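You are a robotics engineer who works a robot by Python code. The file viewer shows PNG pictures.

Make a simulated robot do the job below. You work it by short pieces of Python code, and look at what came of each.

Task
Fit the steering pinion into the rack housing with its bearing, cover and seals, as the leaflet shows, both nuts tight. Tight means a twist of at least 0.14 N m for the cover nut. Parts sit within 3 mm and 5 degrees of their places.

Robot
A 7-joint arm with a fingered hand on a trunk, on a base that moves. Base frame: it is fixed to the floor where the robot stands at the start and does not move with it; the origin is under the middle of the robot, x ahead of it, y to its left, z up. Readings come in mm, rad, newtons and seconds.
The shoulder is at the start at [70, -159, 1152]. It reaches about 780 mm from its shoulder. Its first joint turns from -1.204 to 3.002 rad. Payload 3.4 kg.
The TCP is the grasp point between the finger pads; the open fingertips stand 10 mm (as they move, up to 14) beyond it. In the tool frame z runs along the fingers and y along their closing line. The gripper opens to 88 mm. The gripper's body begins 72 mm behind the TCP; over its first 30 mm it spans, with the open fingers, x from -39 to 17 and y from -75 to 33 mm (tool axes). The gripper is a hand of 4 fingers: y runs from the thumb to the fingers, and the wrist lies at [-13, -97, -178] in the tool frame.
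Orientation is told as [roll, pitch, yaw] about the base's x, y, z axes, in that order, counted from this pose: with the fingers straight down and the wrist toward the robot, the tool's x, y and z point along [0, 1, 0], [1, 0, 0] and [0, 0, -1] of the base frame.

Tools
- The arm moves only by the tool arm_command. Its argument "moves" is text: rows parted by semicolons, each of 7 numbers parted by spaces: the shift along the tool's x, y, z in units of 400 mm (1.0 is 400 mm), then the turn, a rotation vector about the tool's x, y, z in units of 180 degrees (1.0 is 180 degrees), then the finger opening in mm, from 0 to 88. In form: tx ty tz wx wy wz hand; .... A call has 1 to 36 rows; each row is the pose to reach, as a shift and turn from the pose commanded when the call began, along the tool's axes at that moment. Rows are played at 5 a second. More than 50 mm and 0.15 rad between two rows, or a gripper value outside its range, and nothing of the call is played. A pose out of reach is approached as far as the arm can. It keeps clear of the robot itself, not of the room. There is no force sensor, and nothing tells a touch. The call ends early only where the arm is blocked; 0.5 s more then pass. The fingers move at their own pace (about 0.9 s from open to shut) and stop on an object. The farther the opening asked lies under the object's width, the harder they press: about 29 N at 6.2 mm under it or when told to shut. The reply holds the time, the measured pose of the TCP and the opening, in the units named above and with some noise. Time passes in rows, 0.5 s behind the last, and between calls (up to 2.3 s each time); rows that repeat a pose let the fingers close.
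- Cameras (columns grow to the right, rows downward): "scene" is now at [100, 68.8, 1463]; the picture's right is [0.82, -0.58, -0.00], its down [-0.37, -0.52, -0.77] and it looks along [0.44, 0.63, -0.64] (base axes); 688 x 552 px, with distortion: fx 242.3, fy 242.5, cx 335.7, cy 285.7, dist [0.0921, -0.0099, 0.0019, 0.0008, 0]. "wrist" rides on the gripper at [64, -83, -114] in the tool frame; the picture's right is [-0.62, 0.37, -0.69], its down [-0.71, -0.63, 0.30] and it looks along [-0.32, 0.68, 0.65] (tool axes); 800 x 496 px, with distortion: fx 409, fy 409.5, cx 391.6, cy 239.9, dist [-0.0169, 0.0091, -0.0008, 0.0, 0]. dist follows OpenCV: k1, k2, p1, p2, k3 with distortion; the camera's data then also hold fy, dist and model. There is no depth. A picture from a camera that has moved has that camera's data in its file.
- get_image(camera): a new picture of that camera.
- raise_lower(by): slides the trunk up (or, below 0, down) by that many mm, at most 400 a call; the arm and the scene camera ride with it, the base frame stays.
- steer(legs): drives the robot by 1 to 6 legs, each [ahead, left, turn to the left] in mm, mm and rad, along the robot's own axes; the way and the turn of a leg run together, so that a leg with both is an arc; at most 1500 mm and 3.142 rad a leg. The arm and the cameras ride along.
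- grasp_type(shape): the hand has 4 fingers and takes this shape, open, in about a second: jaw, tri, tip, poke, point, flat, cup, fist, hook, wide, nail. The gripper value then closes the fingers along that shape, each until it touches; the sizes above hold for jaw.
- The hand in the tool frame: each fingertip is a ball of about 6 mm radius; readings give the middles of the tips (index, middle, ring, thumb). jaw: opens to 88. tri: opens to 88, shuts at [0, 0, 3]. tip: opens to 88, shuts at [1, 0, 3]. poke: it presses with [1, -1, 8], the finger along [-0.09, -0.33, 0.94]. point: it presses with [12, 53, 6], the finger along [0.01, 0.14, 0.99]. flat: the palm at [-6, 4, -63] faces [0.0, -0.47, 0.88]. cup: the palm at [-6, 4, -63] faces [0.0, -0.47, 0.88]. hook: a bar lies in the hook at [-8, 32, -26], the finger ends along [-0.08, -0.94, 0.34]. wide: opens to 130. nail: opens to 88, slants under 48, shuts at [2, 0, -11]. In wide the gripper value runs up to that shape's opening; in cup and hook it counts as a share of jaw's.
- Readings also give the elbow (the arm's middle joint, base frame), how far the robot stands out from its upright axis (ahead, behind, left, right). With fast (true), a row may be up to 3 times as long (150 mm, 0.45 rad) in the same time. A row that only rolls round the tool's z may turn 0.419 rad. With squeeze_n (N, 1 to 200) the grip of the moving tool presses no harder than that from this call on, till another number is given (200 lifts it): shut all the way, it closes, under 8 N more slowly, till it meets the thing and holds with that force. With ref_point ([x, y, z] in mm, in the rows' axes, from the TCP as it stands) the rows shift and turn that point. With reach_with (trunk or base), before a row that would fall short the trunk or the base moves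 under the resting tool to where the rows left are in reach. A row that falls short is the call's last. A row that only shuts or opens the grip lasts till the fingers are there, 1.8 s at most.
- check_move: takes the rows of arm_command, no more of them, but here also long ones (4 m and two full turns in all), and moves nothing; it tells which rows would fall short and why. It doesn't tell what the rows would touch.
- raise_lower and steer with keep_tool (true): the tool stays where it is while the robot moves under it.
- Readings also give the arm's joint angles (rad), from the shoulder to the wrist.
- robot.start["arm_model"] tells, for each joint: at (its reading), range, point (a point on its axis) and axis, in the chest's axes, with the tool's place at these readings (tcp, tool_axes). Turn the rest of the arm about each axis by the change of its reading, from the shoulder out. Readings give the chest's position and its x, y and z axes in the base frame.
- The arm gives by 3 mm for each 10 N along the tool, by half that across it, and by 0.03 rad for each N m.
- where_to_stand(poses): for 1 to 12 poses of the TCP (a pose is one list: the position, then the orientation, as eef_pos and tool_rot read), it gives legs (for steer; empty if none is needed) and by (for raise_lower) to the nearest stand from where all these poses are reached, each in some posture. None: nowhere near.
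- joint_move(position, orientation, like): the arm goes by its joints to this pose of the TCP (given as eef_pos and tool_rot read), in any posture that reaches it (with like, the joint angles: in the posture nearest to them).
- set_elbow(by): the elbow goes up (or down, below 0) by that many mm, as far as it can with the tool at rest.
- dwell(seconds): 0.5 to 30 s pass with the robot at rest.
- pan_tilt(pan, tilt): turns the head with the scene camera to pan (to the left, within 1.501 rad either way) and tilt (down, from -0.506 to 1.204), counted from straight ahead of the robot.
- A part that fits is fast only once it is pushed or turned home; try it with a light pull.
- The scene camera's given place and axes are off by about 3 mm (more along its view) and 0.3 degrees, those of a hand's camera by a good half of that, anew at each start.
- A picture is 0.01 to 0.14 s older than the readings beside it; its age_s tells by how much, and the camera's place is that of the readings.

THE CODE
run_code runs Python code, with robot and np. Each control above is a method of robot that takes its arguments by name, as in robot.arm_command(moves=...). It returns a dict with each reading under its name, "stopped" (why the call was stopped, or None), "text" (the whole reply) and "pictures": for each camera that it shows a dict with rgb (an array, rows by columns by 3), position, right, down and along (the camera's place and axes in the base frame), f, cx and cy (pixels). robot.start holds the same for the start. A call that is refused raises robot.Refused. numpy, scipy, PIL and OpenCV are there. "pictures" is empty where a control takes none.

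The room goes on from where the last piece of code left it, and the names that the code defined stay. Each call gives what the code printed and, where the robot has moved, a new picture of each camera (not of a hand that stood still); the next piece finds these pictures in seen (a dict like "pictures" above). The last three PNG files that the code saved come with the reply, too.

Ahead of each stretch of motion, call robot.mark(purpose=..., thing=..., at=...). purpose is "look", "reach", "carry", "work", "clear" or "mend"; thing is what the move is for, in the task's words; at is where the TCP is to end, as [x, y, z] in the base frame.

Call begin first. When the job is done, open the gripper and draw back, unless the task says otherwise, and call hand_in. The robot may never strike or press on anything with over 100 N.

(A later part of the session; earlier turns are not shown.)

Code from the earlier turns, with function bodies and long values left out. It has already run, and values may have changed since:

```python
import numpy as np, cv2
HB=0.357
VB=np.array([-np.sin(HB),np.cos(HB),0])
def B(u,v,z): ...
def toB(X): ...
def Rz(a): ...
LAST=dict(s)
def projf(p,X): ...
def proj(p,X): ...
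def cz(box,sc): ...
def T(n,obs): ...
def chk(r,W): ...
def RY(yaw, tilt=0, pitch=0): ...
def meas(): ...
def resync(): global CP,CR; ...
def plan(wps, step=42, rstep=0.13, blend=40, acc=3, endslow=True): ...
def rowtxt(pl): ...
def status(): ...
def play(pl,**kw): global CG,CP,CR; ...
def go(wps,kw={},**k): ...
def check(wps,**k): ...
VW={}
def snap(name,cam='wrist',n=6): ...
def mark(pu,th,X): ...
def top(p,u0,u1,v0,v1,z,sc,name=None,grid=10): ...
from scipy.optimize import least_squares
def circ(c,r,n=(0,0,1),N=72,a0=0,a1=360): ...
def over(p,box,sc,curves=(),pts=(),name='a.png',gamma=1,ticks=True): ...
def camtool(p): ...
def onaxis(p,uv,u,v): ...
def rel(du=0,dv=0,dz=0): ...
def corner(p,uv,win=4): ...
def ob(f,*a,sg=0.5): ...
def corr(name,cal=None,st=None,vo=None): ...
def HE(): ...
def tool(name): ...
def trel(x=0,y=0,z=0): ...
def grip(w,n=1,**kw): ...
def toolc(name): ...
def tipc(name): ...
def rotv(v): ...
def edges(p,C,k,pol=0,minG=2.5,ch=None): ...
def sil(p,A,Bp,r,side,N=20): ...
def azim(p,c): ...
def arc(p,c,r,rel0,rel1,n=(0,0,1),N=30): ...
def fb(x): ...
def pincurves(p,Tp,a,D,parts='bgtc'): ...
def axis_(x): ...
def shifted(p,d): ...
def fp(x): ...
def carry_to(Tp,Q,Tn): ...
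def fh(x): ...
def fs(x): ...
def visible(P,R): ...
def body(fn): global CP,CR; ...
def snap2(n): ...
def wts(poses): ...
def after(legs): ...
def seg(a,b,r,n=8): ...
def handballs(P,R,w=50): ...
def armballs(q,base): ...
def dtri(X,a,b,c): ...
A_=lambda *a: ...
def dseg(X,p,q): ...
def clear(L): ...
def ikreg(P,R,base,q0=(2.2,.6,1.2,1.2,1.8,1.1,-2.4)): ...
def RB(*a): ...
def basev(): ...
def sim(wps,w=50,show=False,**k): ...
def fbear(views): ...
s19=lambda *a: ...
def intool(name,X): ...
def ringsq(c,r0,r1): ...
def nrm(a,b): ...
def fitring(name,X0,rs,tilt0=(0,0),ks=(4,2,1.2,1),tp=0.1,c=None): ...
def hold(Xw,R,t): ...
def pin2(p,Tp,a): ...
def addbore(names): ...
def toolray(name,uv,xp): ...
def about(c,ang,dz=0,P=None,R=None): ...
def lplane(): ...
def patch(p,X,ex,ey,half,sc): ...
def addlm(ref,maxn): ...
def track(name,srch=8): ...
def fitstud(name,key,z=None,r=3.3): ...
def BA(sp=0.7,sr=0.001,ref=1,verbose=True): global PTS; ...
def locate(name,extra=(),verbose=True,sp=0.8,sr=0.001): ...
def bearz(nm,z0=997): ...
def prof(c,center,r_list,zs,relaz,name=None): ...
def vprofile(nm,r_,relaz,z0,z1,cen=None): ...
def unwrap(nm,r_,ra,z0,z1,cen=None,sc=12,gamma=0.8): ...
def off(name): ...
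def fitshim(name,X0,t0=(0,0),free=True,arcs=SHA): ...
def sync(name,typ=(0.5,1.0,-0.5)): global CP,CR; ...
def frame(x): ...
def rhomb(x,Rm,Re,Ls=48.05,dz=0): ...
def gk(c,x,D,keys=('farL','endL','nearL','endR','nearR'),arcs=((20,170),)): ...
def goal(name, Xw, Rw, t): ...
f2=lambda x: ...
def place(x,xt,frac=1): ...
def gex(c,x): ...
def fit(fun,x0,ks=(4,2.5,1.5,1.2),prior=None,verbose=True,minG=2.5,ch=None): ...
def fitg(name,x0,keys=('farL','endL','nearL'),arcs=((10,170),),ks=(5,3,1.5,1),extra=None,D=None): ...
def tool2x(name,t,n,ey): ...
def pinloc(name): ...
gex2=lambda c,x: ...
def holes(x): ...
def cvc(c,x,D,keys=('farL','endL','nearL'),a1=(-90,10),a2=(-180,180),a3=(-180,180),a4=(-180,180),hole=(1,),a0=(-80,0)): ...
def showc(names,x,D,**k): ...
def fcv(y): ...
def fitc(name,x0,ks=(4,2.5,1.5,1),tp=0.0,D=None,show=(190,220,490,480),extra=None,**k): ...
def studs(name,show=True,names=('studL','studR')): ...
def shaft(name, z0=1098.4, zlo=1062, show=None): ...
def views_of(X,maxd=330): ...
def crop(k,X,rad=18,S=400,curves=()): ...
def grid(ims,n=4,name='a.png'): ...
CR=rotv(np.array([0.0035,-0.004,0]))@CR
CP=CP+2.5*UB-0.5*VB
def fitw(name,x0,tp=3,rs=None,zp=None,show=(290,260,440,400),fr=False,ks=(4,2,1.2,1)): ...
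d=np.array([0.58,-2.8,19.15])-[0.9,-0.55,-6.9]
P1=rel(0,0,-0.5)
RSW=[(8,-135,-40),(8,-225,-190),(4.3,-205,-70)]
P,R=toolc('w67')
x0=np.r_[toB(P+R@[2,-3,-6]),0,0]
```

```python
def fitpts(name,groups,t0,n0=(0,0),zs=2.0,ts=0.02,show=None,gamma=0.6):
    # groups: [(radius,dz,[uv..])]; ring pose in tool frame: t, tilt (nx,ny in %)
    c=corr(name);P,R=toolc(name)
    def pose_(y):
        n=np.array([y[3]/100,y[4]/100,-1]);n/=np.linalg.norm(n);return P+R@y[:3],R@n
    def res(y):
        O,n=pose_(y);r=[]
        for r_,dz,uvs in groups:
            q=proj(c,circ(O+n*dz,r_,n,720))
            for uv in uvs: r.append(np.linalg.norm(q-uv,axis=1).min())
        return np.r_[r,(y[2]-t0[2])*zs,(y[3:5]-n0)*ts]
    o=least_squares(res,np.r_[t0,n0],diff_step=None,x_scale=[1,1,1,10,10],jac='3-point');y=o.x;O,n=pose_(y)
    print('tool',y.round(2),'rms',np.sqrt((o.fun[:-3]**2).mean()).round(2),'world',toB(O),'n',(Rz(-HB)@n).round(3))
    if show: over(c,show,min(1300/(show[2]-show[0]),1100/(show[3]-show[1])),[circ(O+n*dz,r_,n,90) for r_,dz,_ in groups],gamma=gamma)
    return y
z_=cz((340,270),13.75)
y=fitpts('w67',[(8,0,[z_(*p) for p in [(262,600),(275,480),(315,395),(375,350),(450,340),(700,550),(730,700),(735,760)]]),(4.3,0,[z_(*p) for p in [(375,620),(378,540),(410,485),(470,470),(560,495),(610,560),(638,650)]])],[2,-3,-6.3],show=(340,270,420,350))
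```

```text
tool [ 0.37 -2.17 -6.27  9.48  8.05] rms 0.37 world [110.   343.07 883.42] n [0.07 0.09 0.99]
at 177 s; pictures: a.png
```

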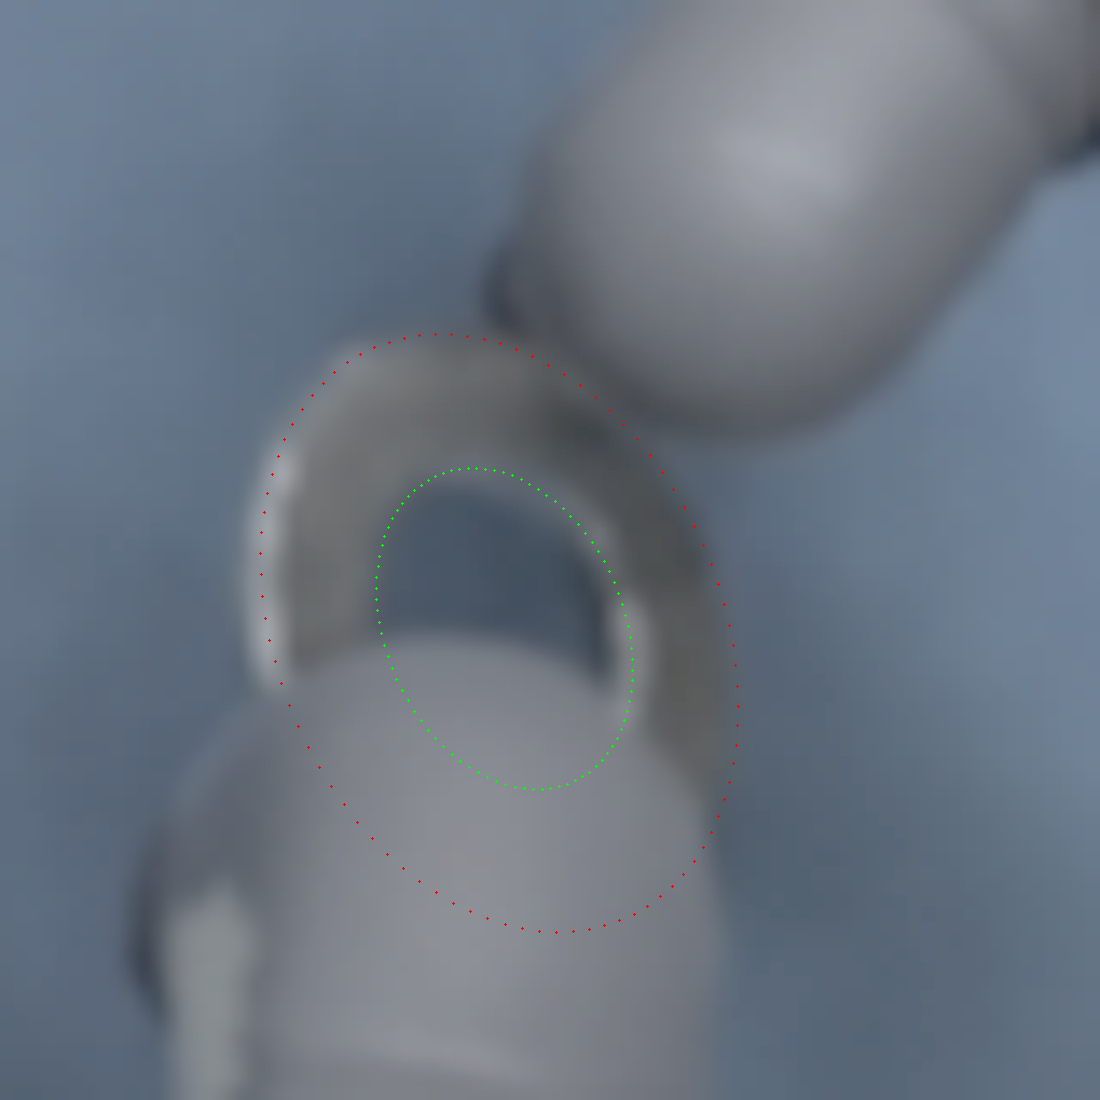

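```python
def scan(X,tilt,base,yaws=range(60,-100,-10),q0=(2.4,.3,.9,2.1,1.0,.7,-.6),t=(0,0,3),pitch=0):
    out=[];q=np.array(q0);qs=[]
    ys=list(yaws);i0=int(np.argmin(np.abs(np.array(ys)-np.mean(ys))));res={}
    for order in (ys[i0:],ys[:i0+1][::-1]):
        q=np.array(q0) if not res else res[ys[i0]][0]
        for yw in order:
            R=Rz(-HB)@RY(yw,tilt,pitch);P=np.array(X)-R@np.array(t,float);q,e=ikreg(P,R,base,q);res[yw]=(q.copy(),e)
    return res
def okr(res): 
    g=[y for y,(q,e) in res.items() if e*300<1];return (min(g),max(g),len(g)) if g else None
b0=basev();print(b0)
for nm,X,tl in (('L',(119,656.85,1005),-28),('L',(119,656.85,1005),0),('R',(118.5,560.6,1005),12),('R',(118.5,560.6,1005),0)):
    r=scan(X,tl,b0,range(90,-130,-10));print(nm,tl,okr(r))
    for y in (60,30,0,-30,-60,-90): print('   ',y,r[y][0],round(r[y][1]*300))
```

```text
[-291.54  452.52 1157.9     0.06]
L -28 (0, 90, 10)
    60 [ 0.98 -0.09  2.04  1.89  0.31  1.78 -2.95] 0
    30 [ 1.25 -0.2   1.83  1.65  0.42  2.   -2.35] 0
    0 [ 1.66 -0.36  1.54  1.29  1.01  2.   -1.75] 0
    -30 [ 1.82 -0.4   1.35  1.04  1.48  2.01 -1.38] 36
    -60 [ 1.89 -0.4   1.18  0.88  1.92  2.01 -1.01] 62
    -90 [ 1.88 -0.4   1.05  0.76  2.33  2.01 -0.61] 63
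L 0 (-60, 70, 14)
    60 [ 2.28  0.05  0.97  1.81  1.77  0.43 -2.43] 0
    30 [ 2.47 -0.15  0.91  1.83  1.62  0.56 -1.62] 0
    0 [ 2.43 -0.27  0.99  1.71  1.74  0.95 -1.24] 0
    -30 [ 2.24 -0.35  1.11  1.46  1.8   1.42 -0.94] 0
    -60 [ 1.83 -0.39  1.39  1.12  1.56  1.97 -0.62] 0
    -90 [ 1.85 -0.4   1.3   0.94  1.86  2.01 -0.24] 27
R 12 (-120, 70, 20)
    60 [ 2.17  0.5   0.98  1.98  2.01  0.47 -2.85] 0
    30 [ 2.5   0.24  0.74  2.15  1.29  0.35 -1.45] 0
    0 [ 2.51  0.12  0.86  2.17  1.33  0.74 -0.9 ] 0
    -30 [ 2.51 -0.07  0.93  2.04  1.65  1.04 -0.6 ] 0
    -60 [ 2.44 -0.21  0.96  1.8   1.96  1.33 -0.36] 0
    -90 [ 2.29 -0.29  0.96  1.5   2.18  1.6  -0.09] 0
R 0 (-120, 70, 20)
    60 [ 2.41  0.31  0.8   2.07  1.78  0.32 -2.55] 0
    30 [ 2.52  0.14  0.81  2.13  1.37  0.54 -1.53] 0
    0 [ 2.55 -0.03  0.88  2.06  1.6   0.84 -1.15] 0
    -30 [ 2.51 -0.17  0.92  1.87  1.89  1.13 -0.89] 0
    -60 [ 2.4  -0.26  0.92  1.62  2.13  1.43 -0.63] 0
    -90 [ 2.25 -0.3   0.9   1.36  2.32  1.67 -0.33] 0
at 177 s; pictures: none, as the robot has not moved
```

```python
import itertools,time
t0=time.time()
def rng(X,tl,base,ys,marg=0.05):
    r=scan(X,tl,base,ys);g=[y for y,(q,e) in r.items() if e*300<1];return (min(g),max(g)) if g else None
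for u,v,z,h in [(-292,452,1215,0.06),(-292,540,1157,0.06),(-292,540,1215,0.06),(-292,620,1157,0.06),(-292,620,1215,0.06),(-292,700,1157,0.06),(-250,540,1215,0.06),(-330,540,1157,0.06),(-330,620,1157,0.06),(-178,415,1070,0.12),(-178,415,1215,0.12)]:
    b=np.array([u,v,z,h],float)
    print(b,'L-25',rng((119,656.85,1005),-25,b,range(90,-130,-15)),'L-15',rng((119,656.85,1005),-15,b,range(90,-130,-15)),'L0',rng((119,656.85,1005),0,b,range(90,-230,-15)),'R10',rng((118.5,560.6,1005),10,b,range(90,-130,-15)),'top30',rng((119,608,1130),30,b,range(45,-100,-15)),'boot',rng((320,43,875),30,b,range(45,-100,-15)))
print(time.time()-t0)
```

```text
[-292.    452.   1215.      0.06] L-25 (0, 90) L-15 (-30, 90) L0 (-225, 90) R10 (-120, 90) top30 (-90, 45) boot (-90, -15)
[-292.    540.   1157.      0.06] L-25 (-120, 90) L-15 (-120, 90) L0 (-225, 75) R10 (-120, 90) top30 (-90, 45) boot None
[-292.    540.   1215.      0.06] L-25 (-120, 90) L-15 (-120, 90) L0 (-225, 90) R10 (-120, 90) top30 (-90, 45) boot (-90, -45)
[-292.    620.   1157.      0.06] L-25 (-120, 90) L-15 (-120, 90) L0 (-225, 60) R10 (-120, 45) top30 (-90, 45) boot (-60, -60)
[-292.    620.   1215.      0.06] L-25 (-120, 90) L-15 (-120, 90) L0 (-225, 90) R10 (-120, 90) top30 (-90, 45) boot (-90, -75)
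[-292.    700.   1157.      0.06] L-25 (-120, 90) L-15 (-120, 90) L0 (-225, 60) R10 (-120, 30) top30 (-90, 45) boot None
[-250.    540.   1215.      0.06] L-25 (-120, 90) L-15 (-120, 90) L0 (-225, 90) R10 (-120, 90) top30 (-90, 45) boot None
[-330.    540.   1157.      0.06] L-25 (-60, 90) L-15 (-90, 75) L0 (-225, 60) R10 (-120, 60) top30 (-90, 45) boot None
[-330.    620.   1157.      0.06] L-25 (-120, 90) L-15 (-120, 90) L0 (-225, 60) R10 (-120, 45) top30 (-90, 45) boot None
[-178.    415.   1070.      0.12] L-25 (15, 90) L-15 (0, 90) L0 (-225, 90) R10 (-120, 90) top30 (-75, 45) boot (-90, 45)
[-178.    415.   1215.      0.12] L-25 (-120, 90) L-15 (0, 90) L0 (-225, 90) R10 (-120, 90) top30 (-75, 45) boot (-75, 0)
4.352071523666382
at 177 s; pictures: none, as the robot has not moved
```

```python
TW=np.array([0.4,-2.2,-6.3]);NW=np.array([0.07,0.05,-1]);NW/=np.linalg.norm(NW)
def level(R,n):
    a=R@n;ax=np.cross(a,[0,0,1]);s=np.linalg.norm(ax);return rotv(ax/s*np.arcsin(s))@R if s>1e-9 else R
Rn=level(RY(0,0),NW)
Xs=B(118.5,560.6,1022)
Pn=hold(Xs,Rn,TW)-B(1.2,1.0,-0.5)+B(0,0,0)
mark('carry','washer',hold(B(118.5,560.6,1002),Rn,TW))
wp=[(B(135,375,950),None),(B(150,490,1035),Rn),(Pn+[0,0,8]-10*VB,Rn),(Pn,Rn)]
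check(wp,step=32,blend=40);sim(wp,step=32,blend=40)
```

```text
12 rows: every row is in reach
fingertips at the last pose, as now bent (base frame): [[436.0, 635.0, 1026.0], [428.0, 619.0, 1063.0], [431.0, 604.0, 1067.0], [414.0, 626.0, 1026.0]]
min clear arm(leaf,obj) hand(leaf,obj) armz [254  96 124  26 151] ikerr 0 q [ 2.65 -0.06  0.82  2.12  1.53  0.71 -1.01]
at 177 s; pictures: scene, wrist
```

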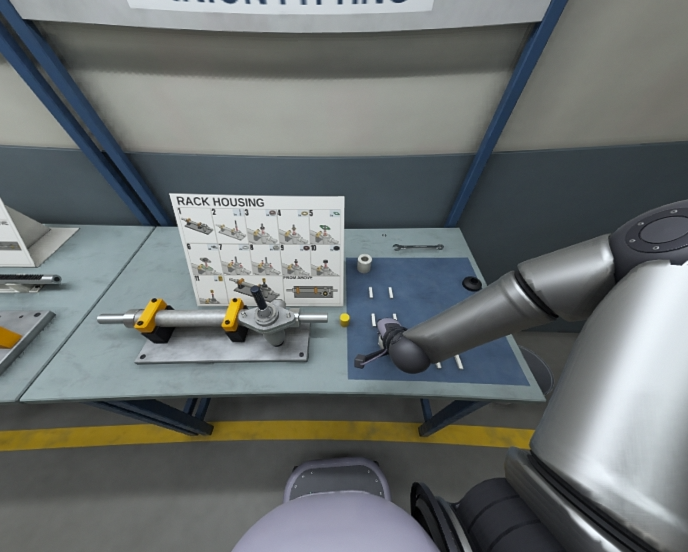

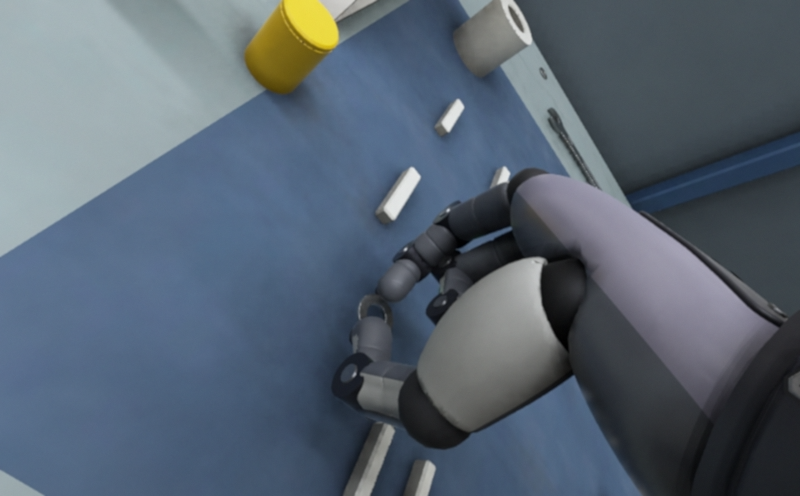

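```python
go(wp,step=32,blend=40)
print(LAST['fingertips'])
snap2('68')
try: locate('w68')
except Exception as e: print('no locate')
print('off',toB(toolc('w68')[0])-toB(CP))
P,R=toolc('w68')
over(corr('w68'),(310,260,430,370),10,[circ(P+R@TW,8,R@NW),circ(P+R@TW,4.3,R@NW),circ(PTS['studR'],3.3),circ(PTS['studR']-[0,0,13.8],4.25)],gamma=0.8);
```

```text
t 180.0 tcp [ 120.56  561.89 1013.7 ] meas-cmd [ 0.75  2.26 -2.6 ] rot [0.0025, -0.0035, -0.0012] w 7.5 q [2.613, -0.028, 0.855, 2.119, 1.501, 0.77, -1.002] chest z 1156.7
[[2.7, 8.4, -10.9], [-7.2, -1.8, -47.5], [-21.2, -3.7, -53.1], [1.4, -14.2, -10.9]]
locate w68 18 rms 0.41 [0.5943, -0.9859, 0.1457, 0.0005, -0.0005, 0.0007]
off [ 0.52  2.25 -1.16]
at 180 s; pictures: scene, wrist, a.png
```

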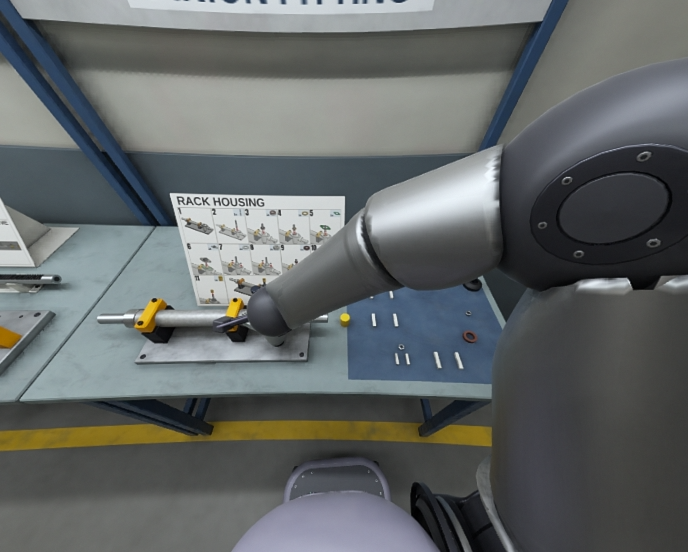

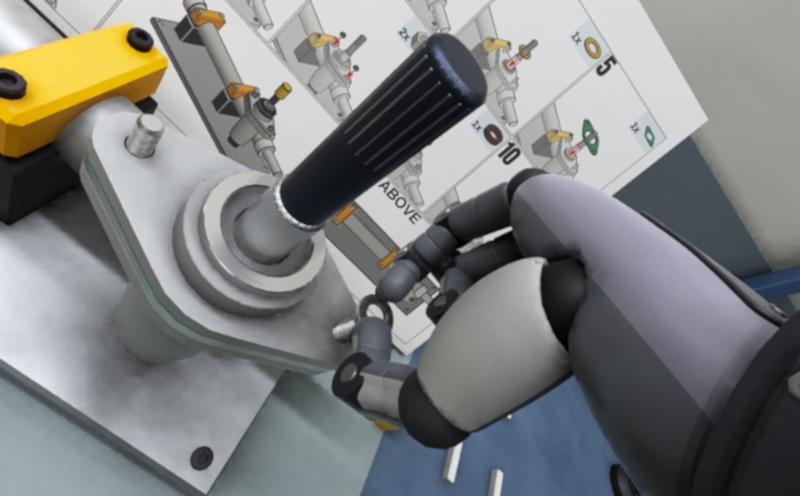

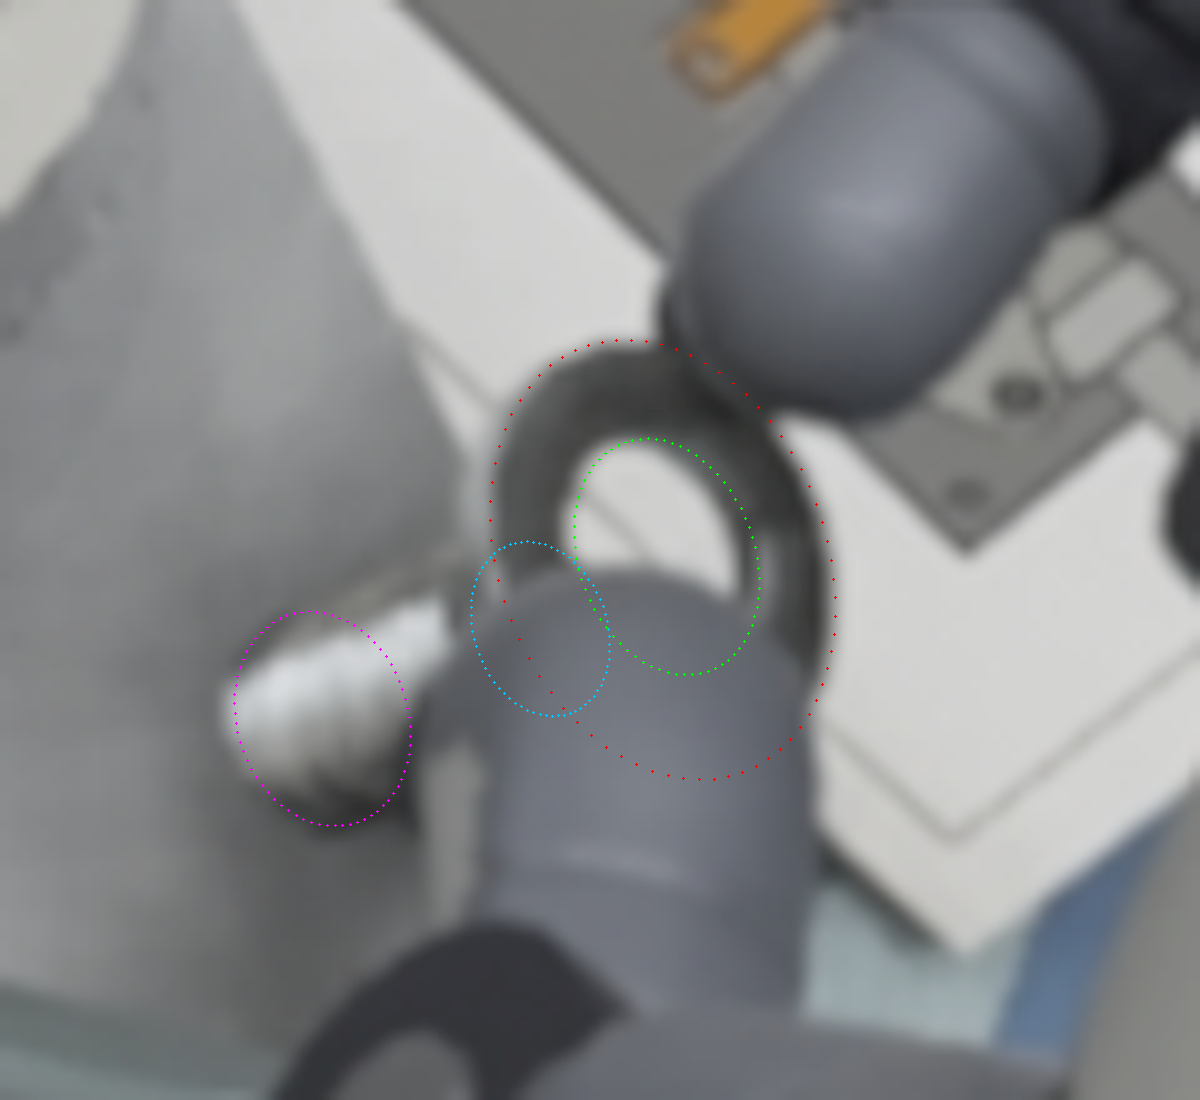

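```python
XCOV=np.array([118.75,608.9,998.35,-0.7,0,0])
def cover_off(name,**k):
    kk=dict(hole=(),keys=('farL','endL','nearL','near','nearR'),a0=(-75,60),a1=(-100,50),a4=None,a3=(-125,90),a2=(-140,80));kk.update(k)
    x=fitc(name,XCOV,tp=3,**kk);print('cover off',x-XCOV);return x
x=cover_off('w68',show=(60,90,420,400))
def fitheld(name,t0,n0,arcs,zs=2.0,ts=0.03,show=(330,270,420,350),ks=(2.5,1.5,1,1),nm='b.png'):
    c=corr(name);P,R=toolc(name)
    def ps(y):
        n=np.array([y[3]/100,y[4]/100,-1]);n/=np.linalg.norm(n);return P+R@y[:3],R@n
    def f(y):
        O,n=ps(y);return [(c,arc(c,O+n*dz,r_,a0,a1,n,N=30),0) for r_,dz,a0,a1 in arcs]
    y=fit(f,[*t0,*n0],ks=ks,prior=lambda y:np.r_[(y[2]-t0[2])*zs,(y[3:5]-n0)*ts]);O,n=ps(y);print('world',toB(O),'n',(Rz(-HB)@n).round(3).tolist())
    if show: over(c,show,min(1300/(show[2]-show[0]),1100/(show[3]-show[1])),[q[1] for q in f(y)],name=nm,gamma=0.8)
    return y,O,n
AW=[(7.9,-0.2,-125,-95),(7.9,-1.4,-85,-50),(7.9,-0.2,-205,-165),(4.25,-0.2,-90,-30),(4.25,-1.4,-175,-105)]
y,O,n=fitheld('w68',TW,[7,5],AW)
```

```text
fit [118.7, 608.89, 998.91, -0.81, 0.67, -0.09] n [(15, 25), (18, 25), (25, 25), (15, 15), (22, 25), (20, 30), (26, 30), (13, 50), (49, 50)] med 0.16 sd [0.06, 0.03, 0.14, 0.06, 0.18, 0.18]
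in tool [45.77 -2.65 19.33] n [0.068, 0.06, -0.996] ey [0.998, 0.011, 0.069]
cover off [-0.05 -0.01  0.56 -0.11  0.67 -0.09]
fit [-2.05, 1.56, -1.59, 13.94, 0.53] n [(25, 30), (11, 30), (30, 30), (30, 30), (30, 30)] med 0.13 sd [0.58, 0.86, 1.07, 1.48, 2.19]
world [ 121.81  559.73 1016.67] n [-0.048, 0.069, 0.996]
at 180 s; pictures: a.png, b.png
```

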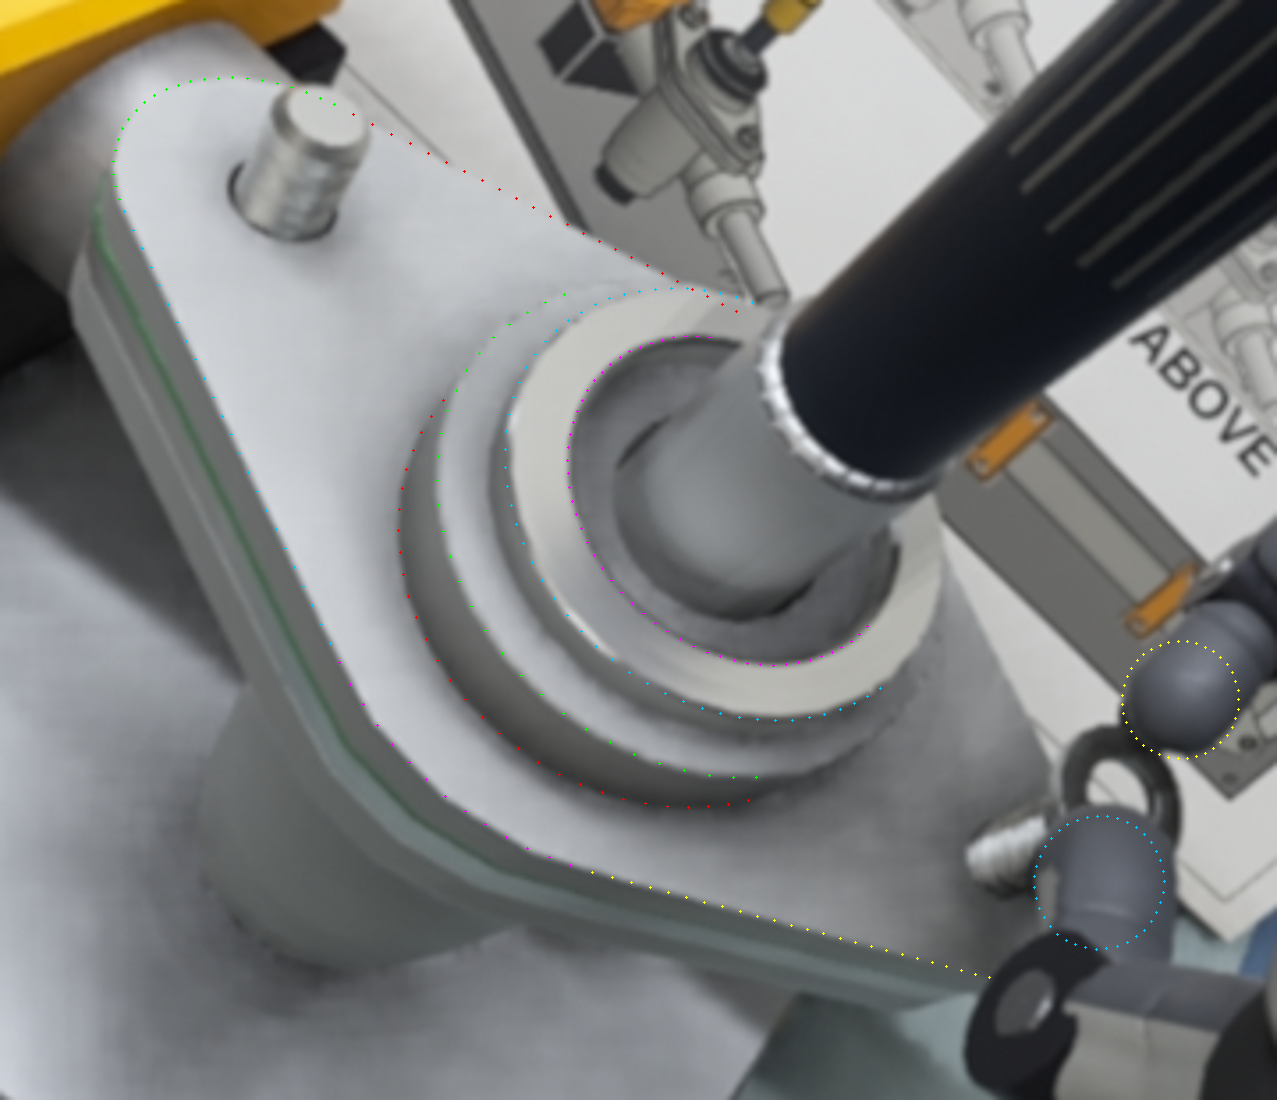

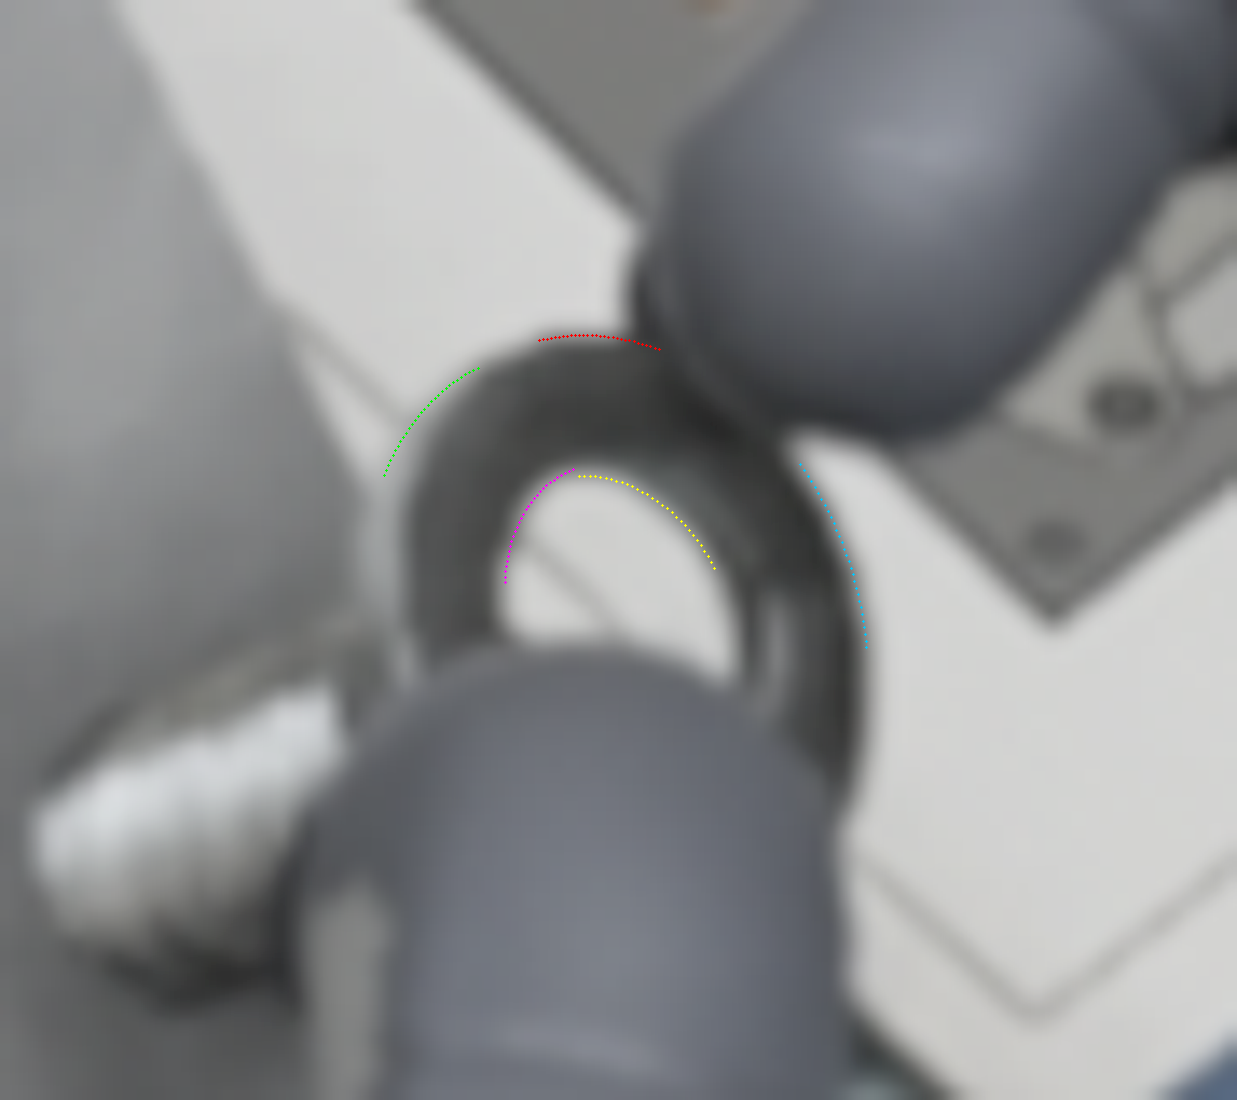

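```python
def fitheld(name,t0,n0,arcs,ts=0.03,show=(330,270,420,350),ks=(2.5,1.5,1,1),nm='b.png'):
    c=corr(name);P,R=toolc(name)
    def ps(y):
        n=np.array([y[2]/100,y[3]/100,-1]);n/=np.linalg.norm(n);return P+R@np.r_[y[:2],t0[2]],R@n
    def f(y):
        O,n=ps(y);return [(c,arc(c,O+n*dz,r_,a0,a1,n,N=30),0) for r_,dz,a0,a1 in arcs]
    y=fit(f,[*t0[:2],*n0],ks=ks,prior=lambda y:(y[2:4]-n0)*ts);O,n=ps(y);print('world',toB(O),'n',(Rz(-HB)@n).round(3).tolist())
    if show: over(c,show,min(1300/(show[2]-show[0]),1100/(show[3]-show[1])),[q[1] for q in f(y)],name=nm,gamma=0.8)
    return y,O,n
AW=[(7.8,-0.3,-108,-85),(7.8,-1.3,-80,-55),(7.8,-0.3,-235,-168),(4.2,-0.3,-90,-15),(4.2,-1.3,-200,-105)]
y,O,n=fitheld('w68',[0.9,-2.7,-7.0],[9,3],AW)
print(toB(O)-toB(PTS['studR']))
```

```text
fit [0.88, -2.7, 10.02, 0.64] n [(30, 30), (12, 30), (30, 30), (30, 30), (30, 30)] med 0.13 sd [0.03, 0.07, 1.19, 1.77]
world [ 117.26  562.29 1022.04] n [-0.047, 0.031, 0.998]
[-1.21  1.66  9.76]
at 180 s; pictures: b.png
```

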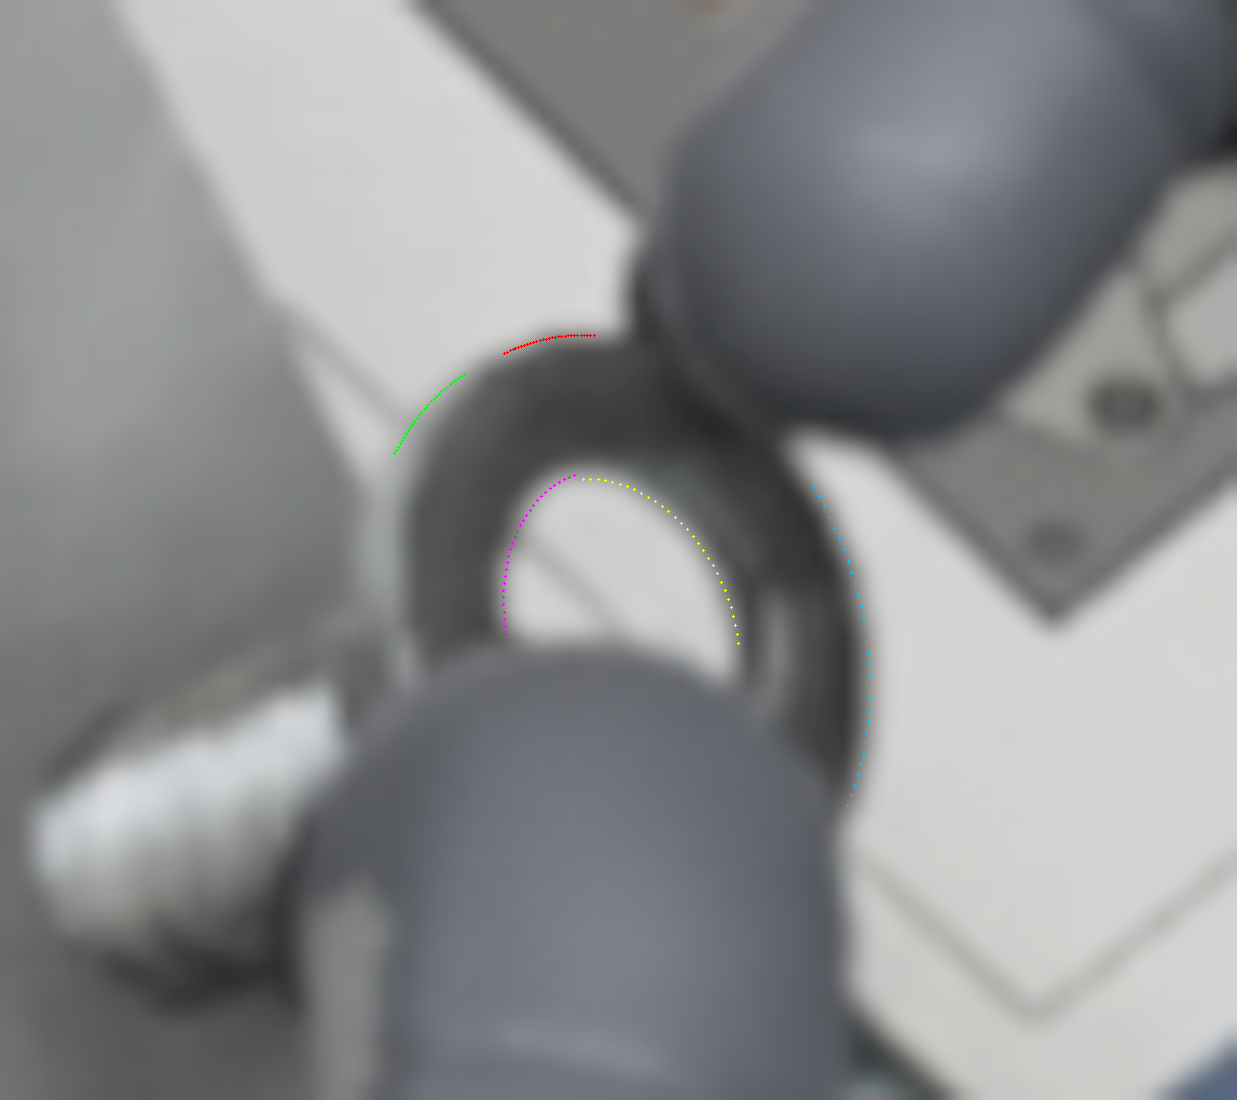

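```python
P1=rel(1.2,-1.66,-2);P2=P1-[0,0,6.5]
play([(P1,CR.copy(),0),((P1+P2)/2,CR.copy(),0),(P2,CR.copy(),0)])
snap2('69');locate('w69');x=cover_off('w69',show=None)
y,O,n=fitheld('w69',[0.9,-2.7,-7.0],[9,3],AW,show=None);print(toB(O)-toB(PTS['studR']))
over(corr('w69'),(310,260,430,370),10,[circ(O,8,n),circ(O,4.3,n),circ(PTS['studR'],3.3),circ(PTS['studR']-[0,0,13.8],4.25)],gamma=0.8);
```

```text
t 181.0 tcp [ 122.79  561.28 1007.3 ] meas-cmd [ 1.78  3.3  -0.5 ] rot [0.0018, -0.0016, 0.0018] w 7.4 q [2.599, -0.037, 0.84, 2.122, 1.466, 0.761, -0.972] chest z 1156.7
locate w69 14 rms 0.44 [0.1854, 0.9079, 0.0769, -0.0003, 0.0002, -0.0022]
fit [118.67, 608.76, 999.14, -0.8, 0.76, -0.08] n [(12, 25), (20, 25), (25, 25), (14, 15), (23, 25), (19, 30), (26, 30), (17, 50), (46, 50)] med 0.18 sd [0.06, 0.03, 0.13, 0.06, 0.16, 0.15]
in tool [48.07 -3.64 11.69] n [0.07, 0.06, -0.996] ey [0.997, 0.013, 0.071]
cover off [-0.08 -0.14  0.79 -0.1   0.76 -0.08]
fit [0.96, -2.66, 10.79, 2.14] n [(30, 30), (20, 30), (30, 30), (23, 30), (29, 30)] med 0.17 sd [0.04, 0.1, 1.0, 2.29]
world [ 118.77  560.45 1014.47] n [-0.031, 0.037, 0.999]
[ 0.3  -0.18  2.19]
at 181 s; pictures: scene, wrist, a.png
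```

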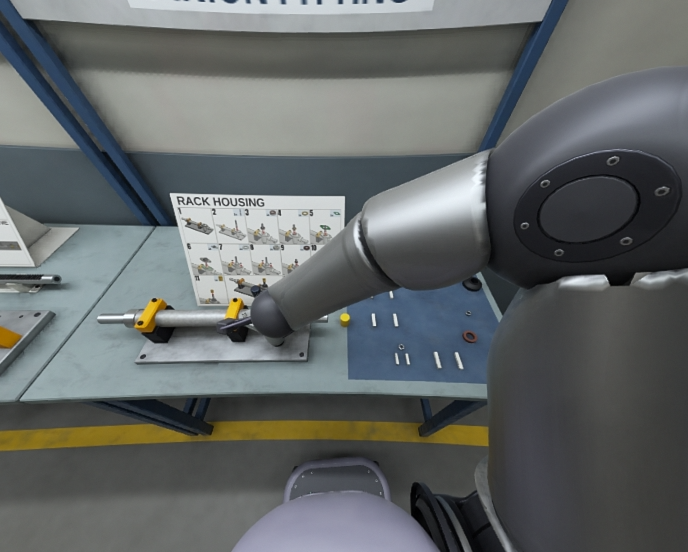

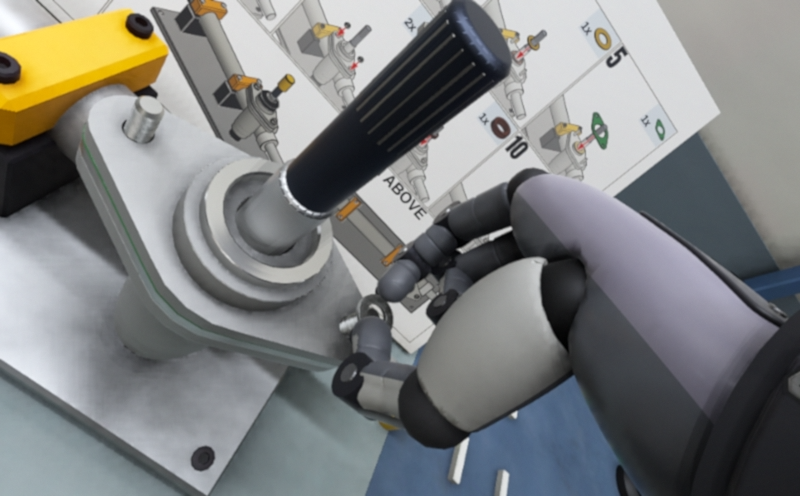

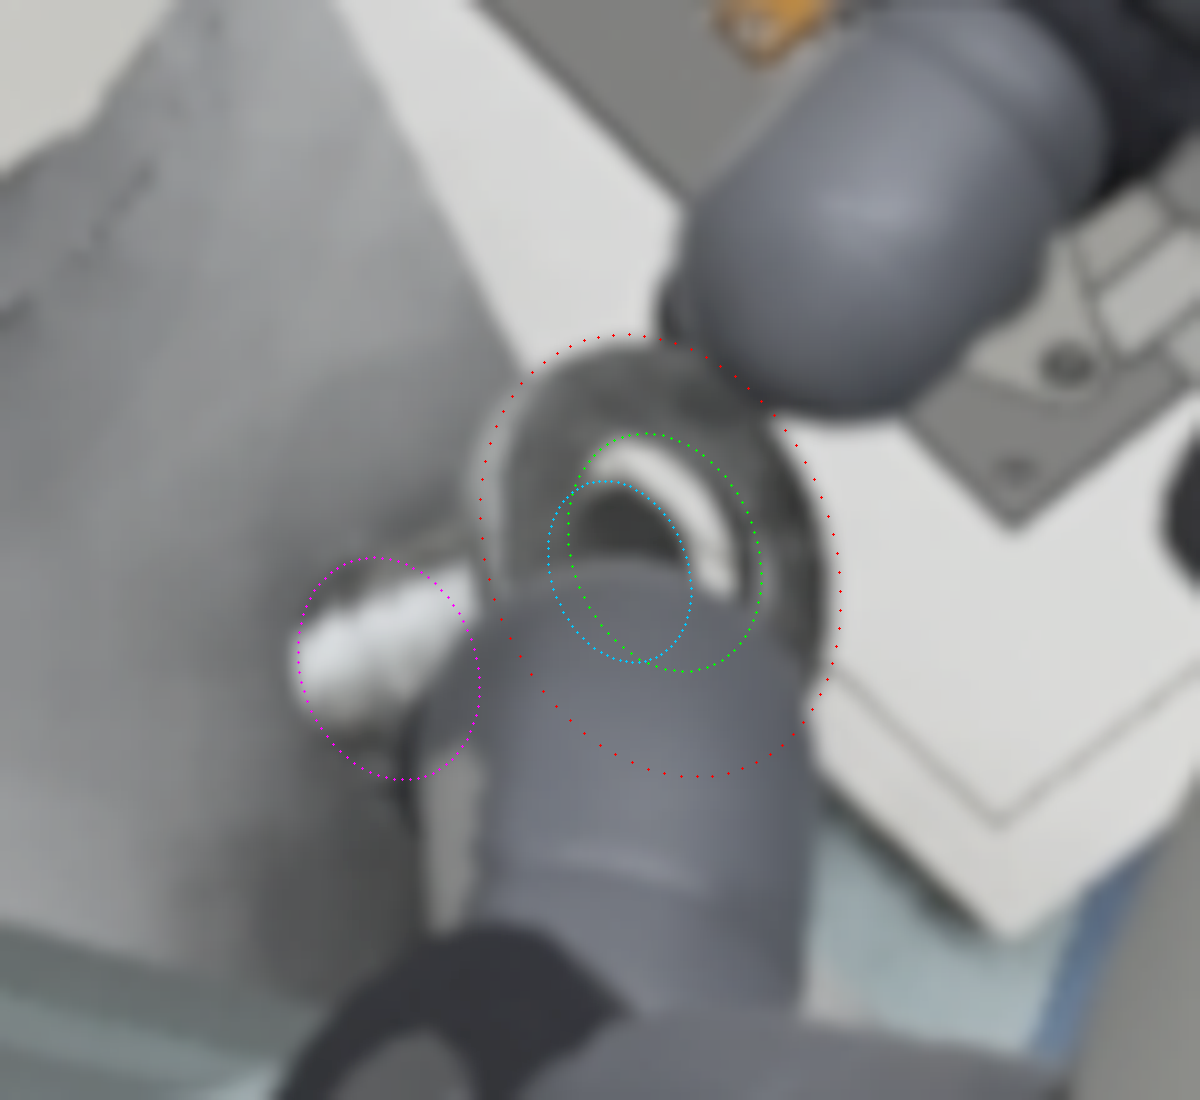

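```python
P0=rel(-0.25,0.1,0)
play([(P0-[0,0,z],CR.copy(),0) for z in (1.5,3.5,6,9,12)])
print(LAST['fingertips'])
snap2('70');locate('w70');x=cover_off('w70',show=None)
P,R=toolc('w70');O=P+R@[0.96,-2.66,-7];print(toB(O)-toB(PTS['studR']))
over(corr('w70'),(310,260,430,370),10,[circ(O,8,n),circ(PTS['studR'],3.3)],gamma=0.8);
```

```text
t 182.5 tcp [121.57 561.73 995.7 ] meas-cmd [ 0.81  3.66 -0.1 ] rot [0.0038, -0.0041, 0.0009] w 7.4 q [2.574, -0.061, 0.824, 2.126, 1.415, 0.754, -0.916] chest z 1156.7
[[2.7, 8.4, -10.9], [-7.2, -1.8, -47.5], [-21.2, -3.7, -53.1], [1.4, -14.2, -10.9]]
locate w70 12 rms 0.56 [0.6655, 0.7334, -1.31, -0.0001, -0.0002, 0.0001]
fit [118.75, 608.87, 998.94, -0.81, 0.65, -0.0] n [(11, 25), (20, 25), (25, 25), (14, 15), (22, 25), (25, 30), (25, 30), (17, 50), (41, 50)] med 0.19 sd [0.06, 0.03, 0.1, 0.05, 0.15, 0.11]
in tool [48.97 -2.89 -0.7 ] n [0.07, 0.061, -0.996] ey [0.997, 0.013, 0.071]
cover off [ 0.   -0.03  0.59 -0.11  0.65 -0.  ]
[  0.28  -0.09 -10.4 ]
at 183 s; pictures: scene, wrist, a.png
```

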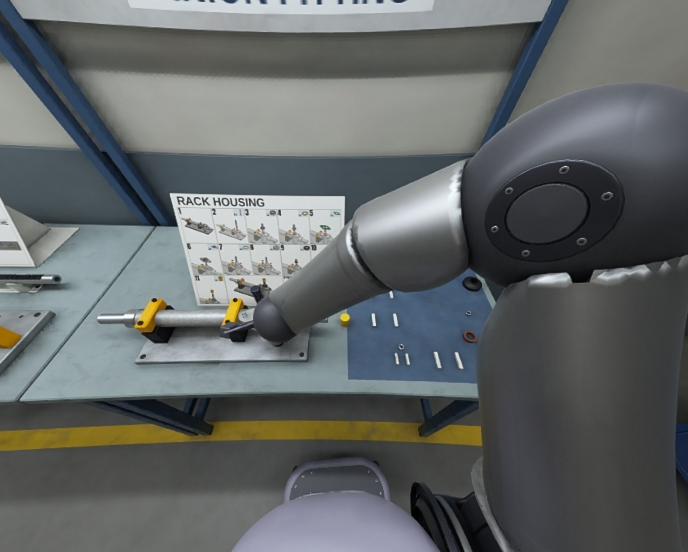

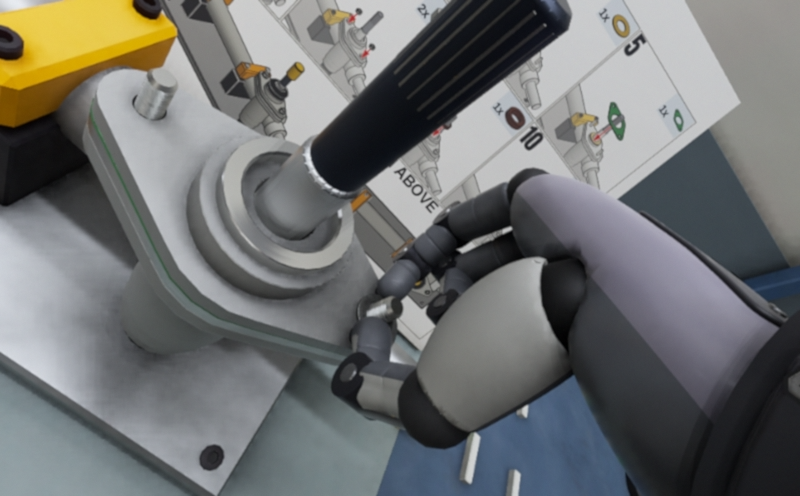

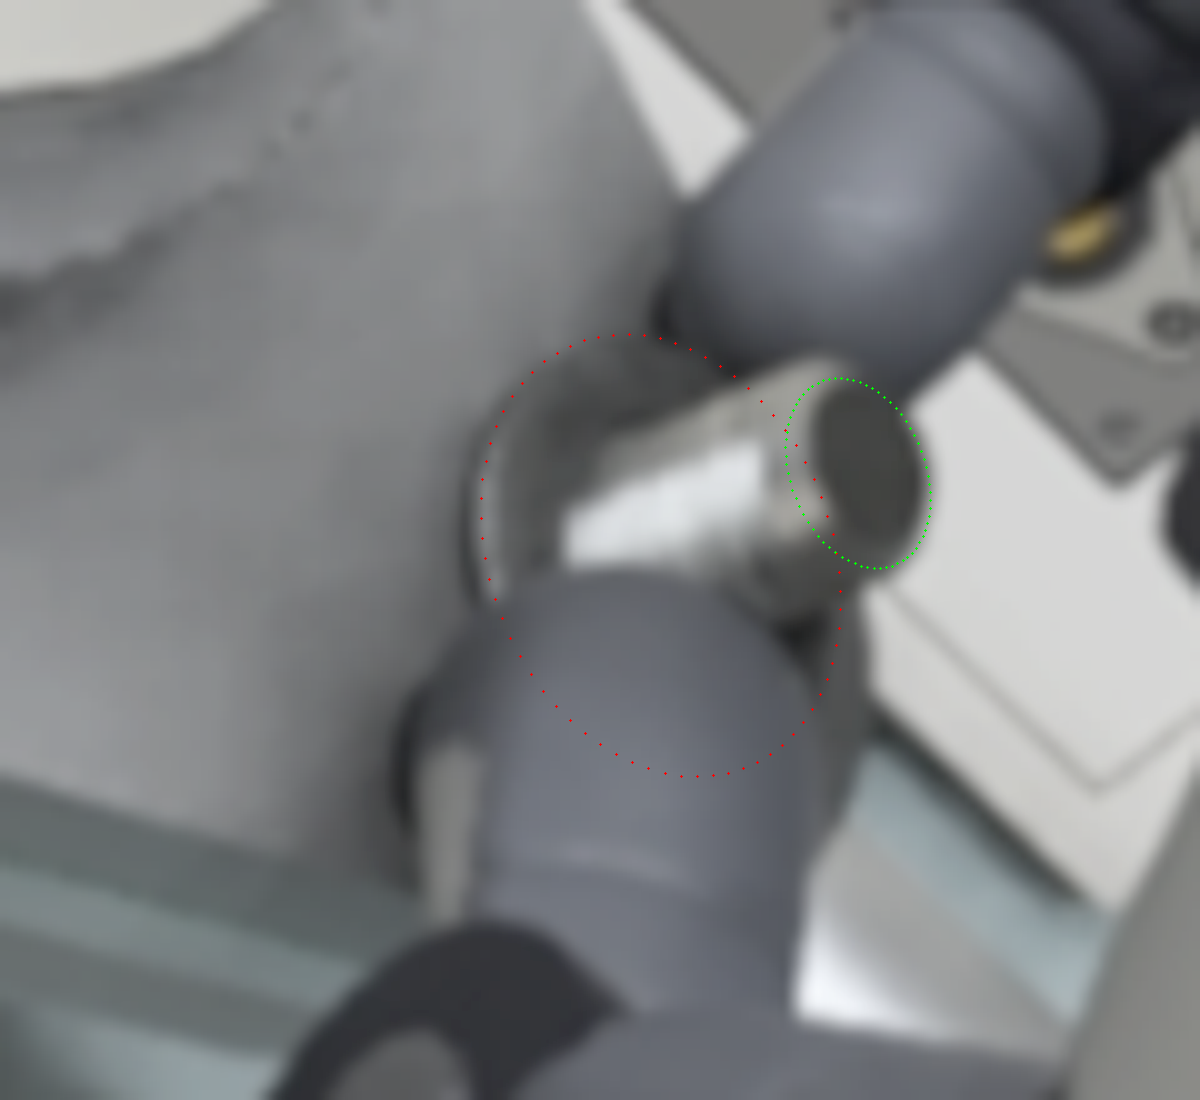

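```python
P1=rel(0,0,0);P2=rel(0,-2,22);P3=rel(25,-45,50)
mark('clear','washer',P3)
play([(rel(0,0,-0.5),CR.copy(),24),(rel(0,0,-0.5),CR.copy(),24),(rel(0,0,1),CR.copy(),26),(rel(0,0,8),CR.copy(),26),(P2,CR.copy(),26)])
snap2('71');locate('w71')
c=corr('w71');over(c,(290,270,410,380),10,[circ(B(118.5,560.6,1000),8)],gamma=0.8)
st={}
for k,p in VW.items():
    if k[0]=='s':
        x,y_,h=p['rd']['robot x, y, heading'];st.setdefault((round(x/5),round(y_/5),round(p['rd']['chest position'][2]/20)),(k,toB([x,y_,0])[:2],round(h-HB,3),p['rd']['chest position'][2],p['rd']['stands out']))
for v in st.values(): print(v)
```

```text
t 184.7 tcp [ 120.83  558.59 1016.2 ] meas-cmd [ 0.07  2.52 -1.6 ] rot [0.0019, -0.0048, 0.0007] w 24.2 q [2.616, -0.014, 0.848, 2.126, 1.496, 0.768, -1.009] chest z 1156.6
locate w71 17 rms 0.41 [0.3339, -1.0876, 0.0472, 0.0006, 0.0001, -0.0019]
('s1', array([-262.4 ,  539.52]), 0.002, 1063.1, [508.0, 248.0, 262.0, 261.0])
('s0', array([-501.21,  119.59]), -0.359, 1152.4, [508.0, 225.0, 221.0, 239.0])
('s16', array([-172.32,  619.37]), -0.002, 1196.4, [438.0, 243.0, 255.0, 332.0])
('s18', array([-180.3 ,  410.81]), 0.121, 1196.9, [649.0, 240.0, 266.0, 254.0])
('s19', array([-180.3 ,  410.81]), 0.121, 1071.9, [705.0, 240.0, 266.0, 382.0])
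('s41', array([-294.44,  456.48]), 0.057, 1156.6, [335.0, 258.0, 261.0, 259.0])
at 185 s; pictures: scene, wrist, a.png
```

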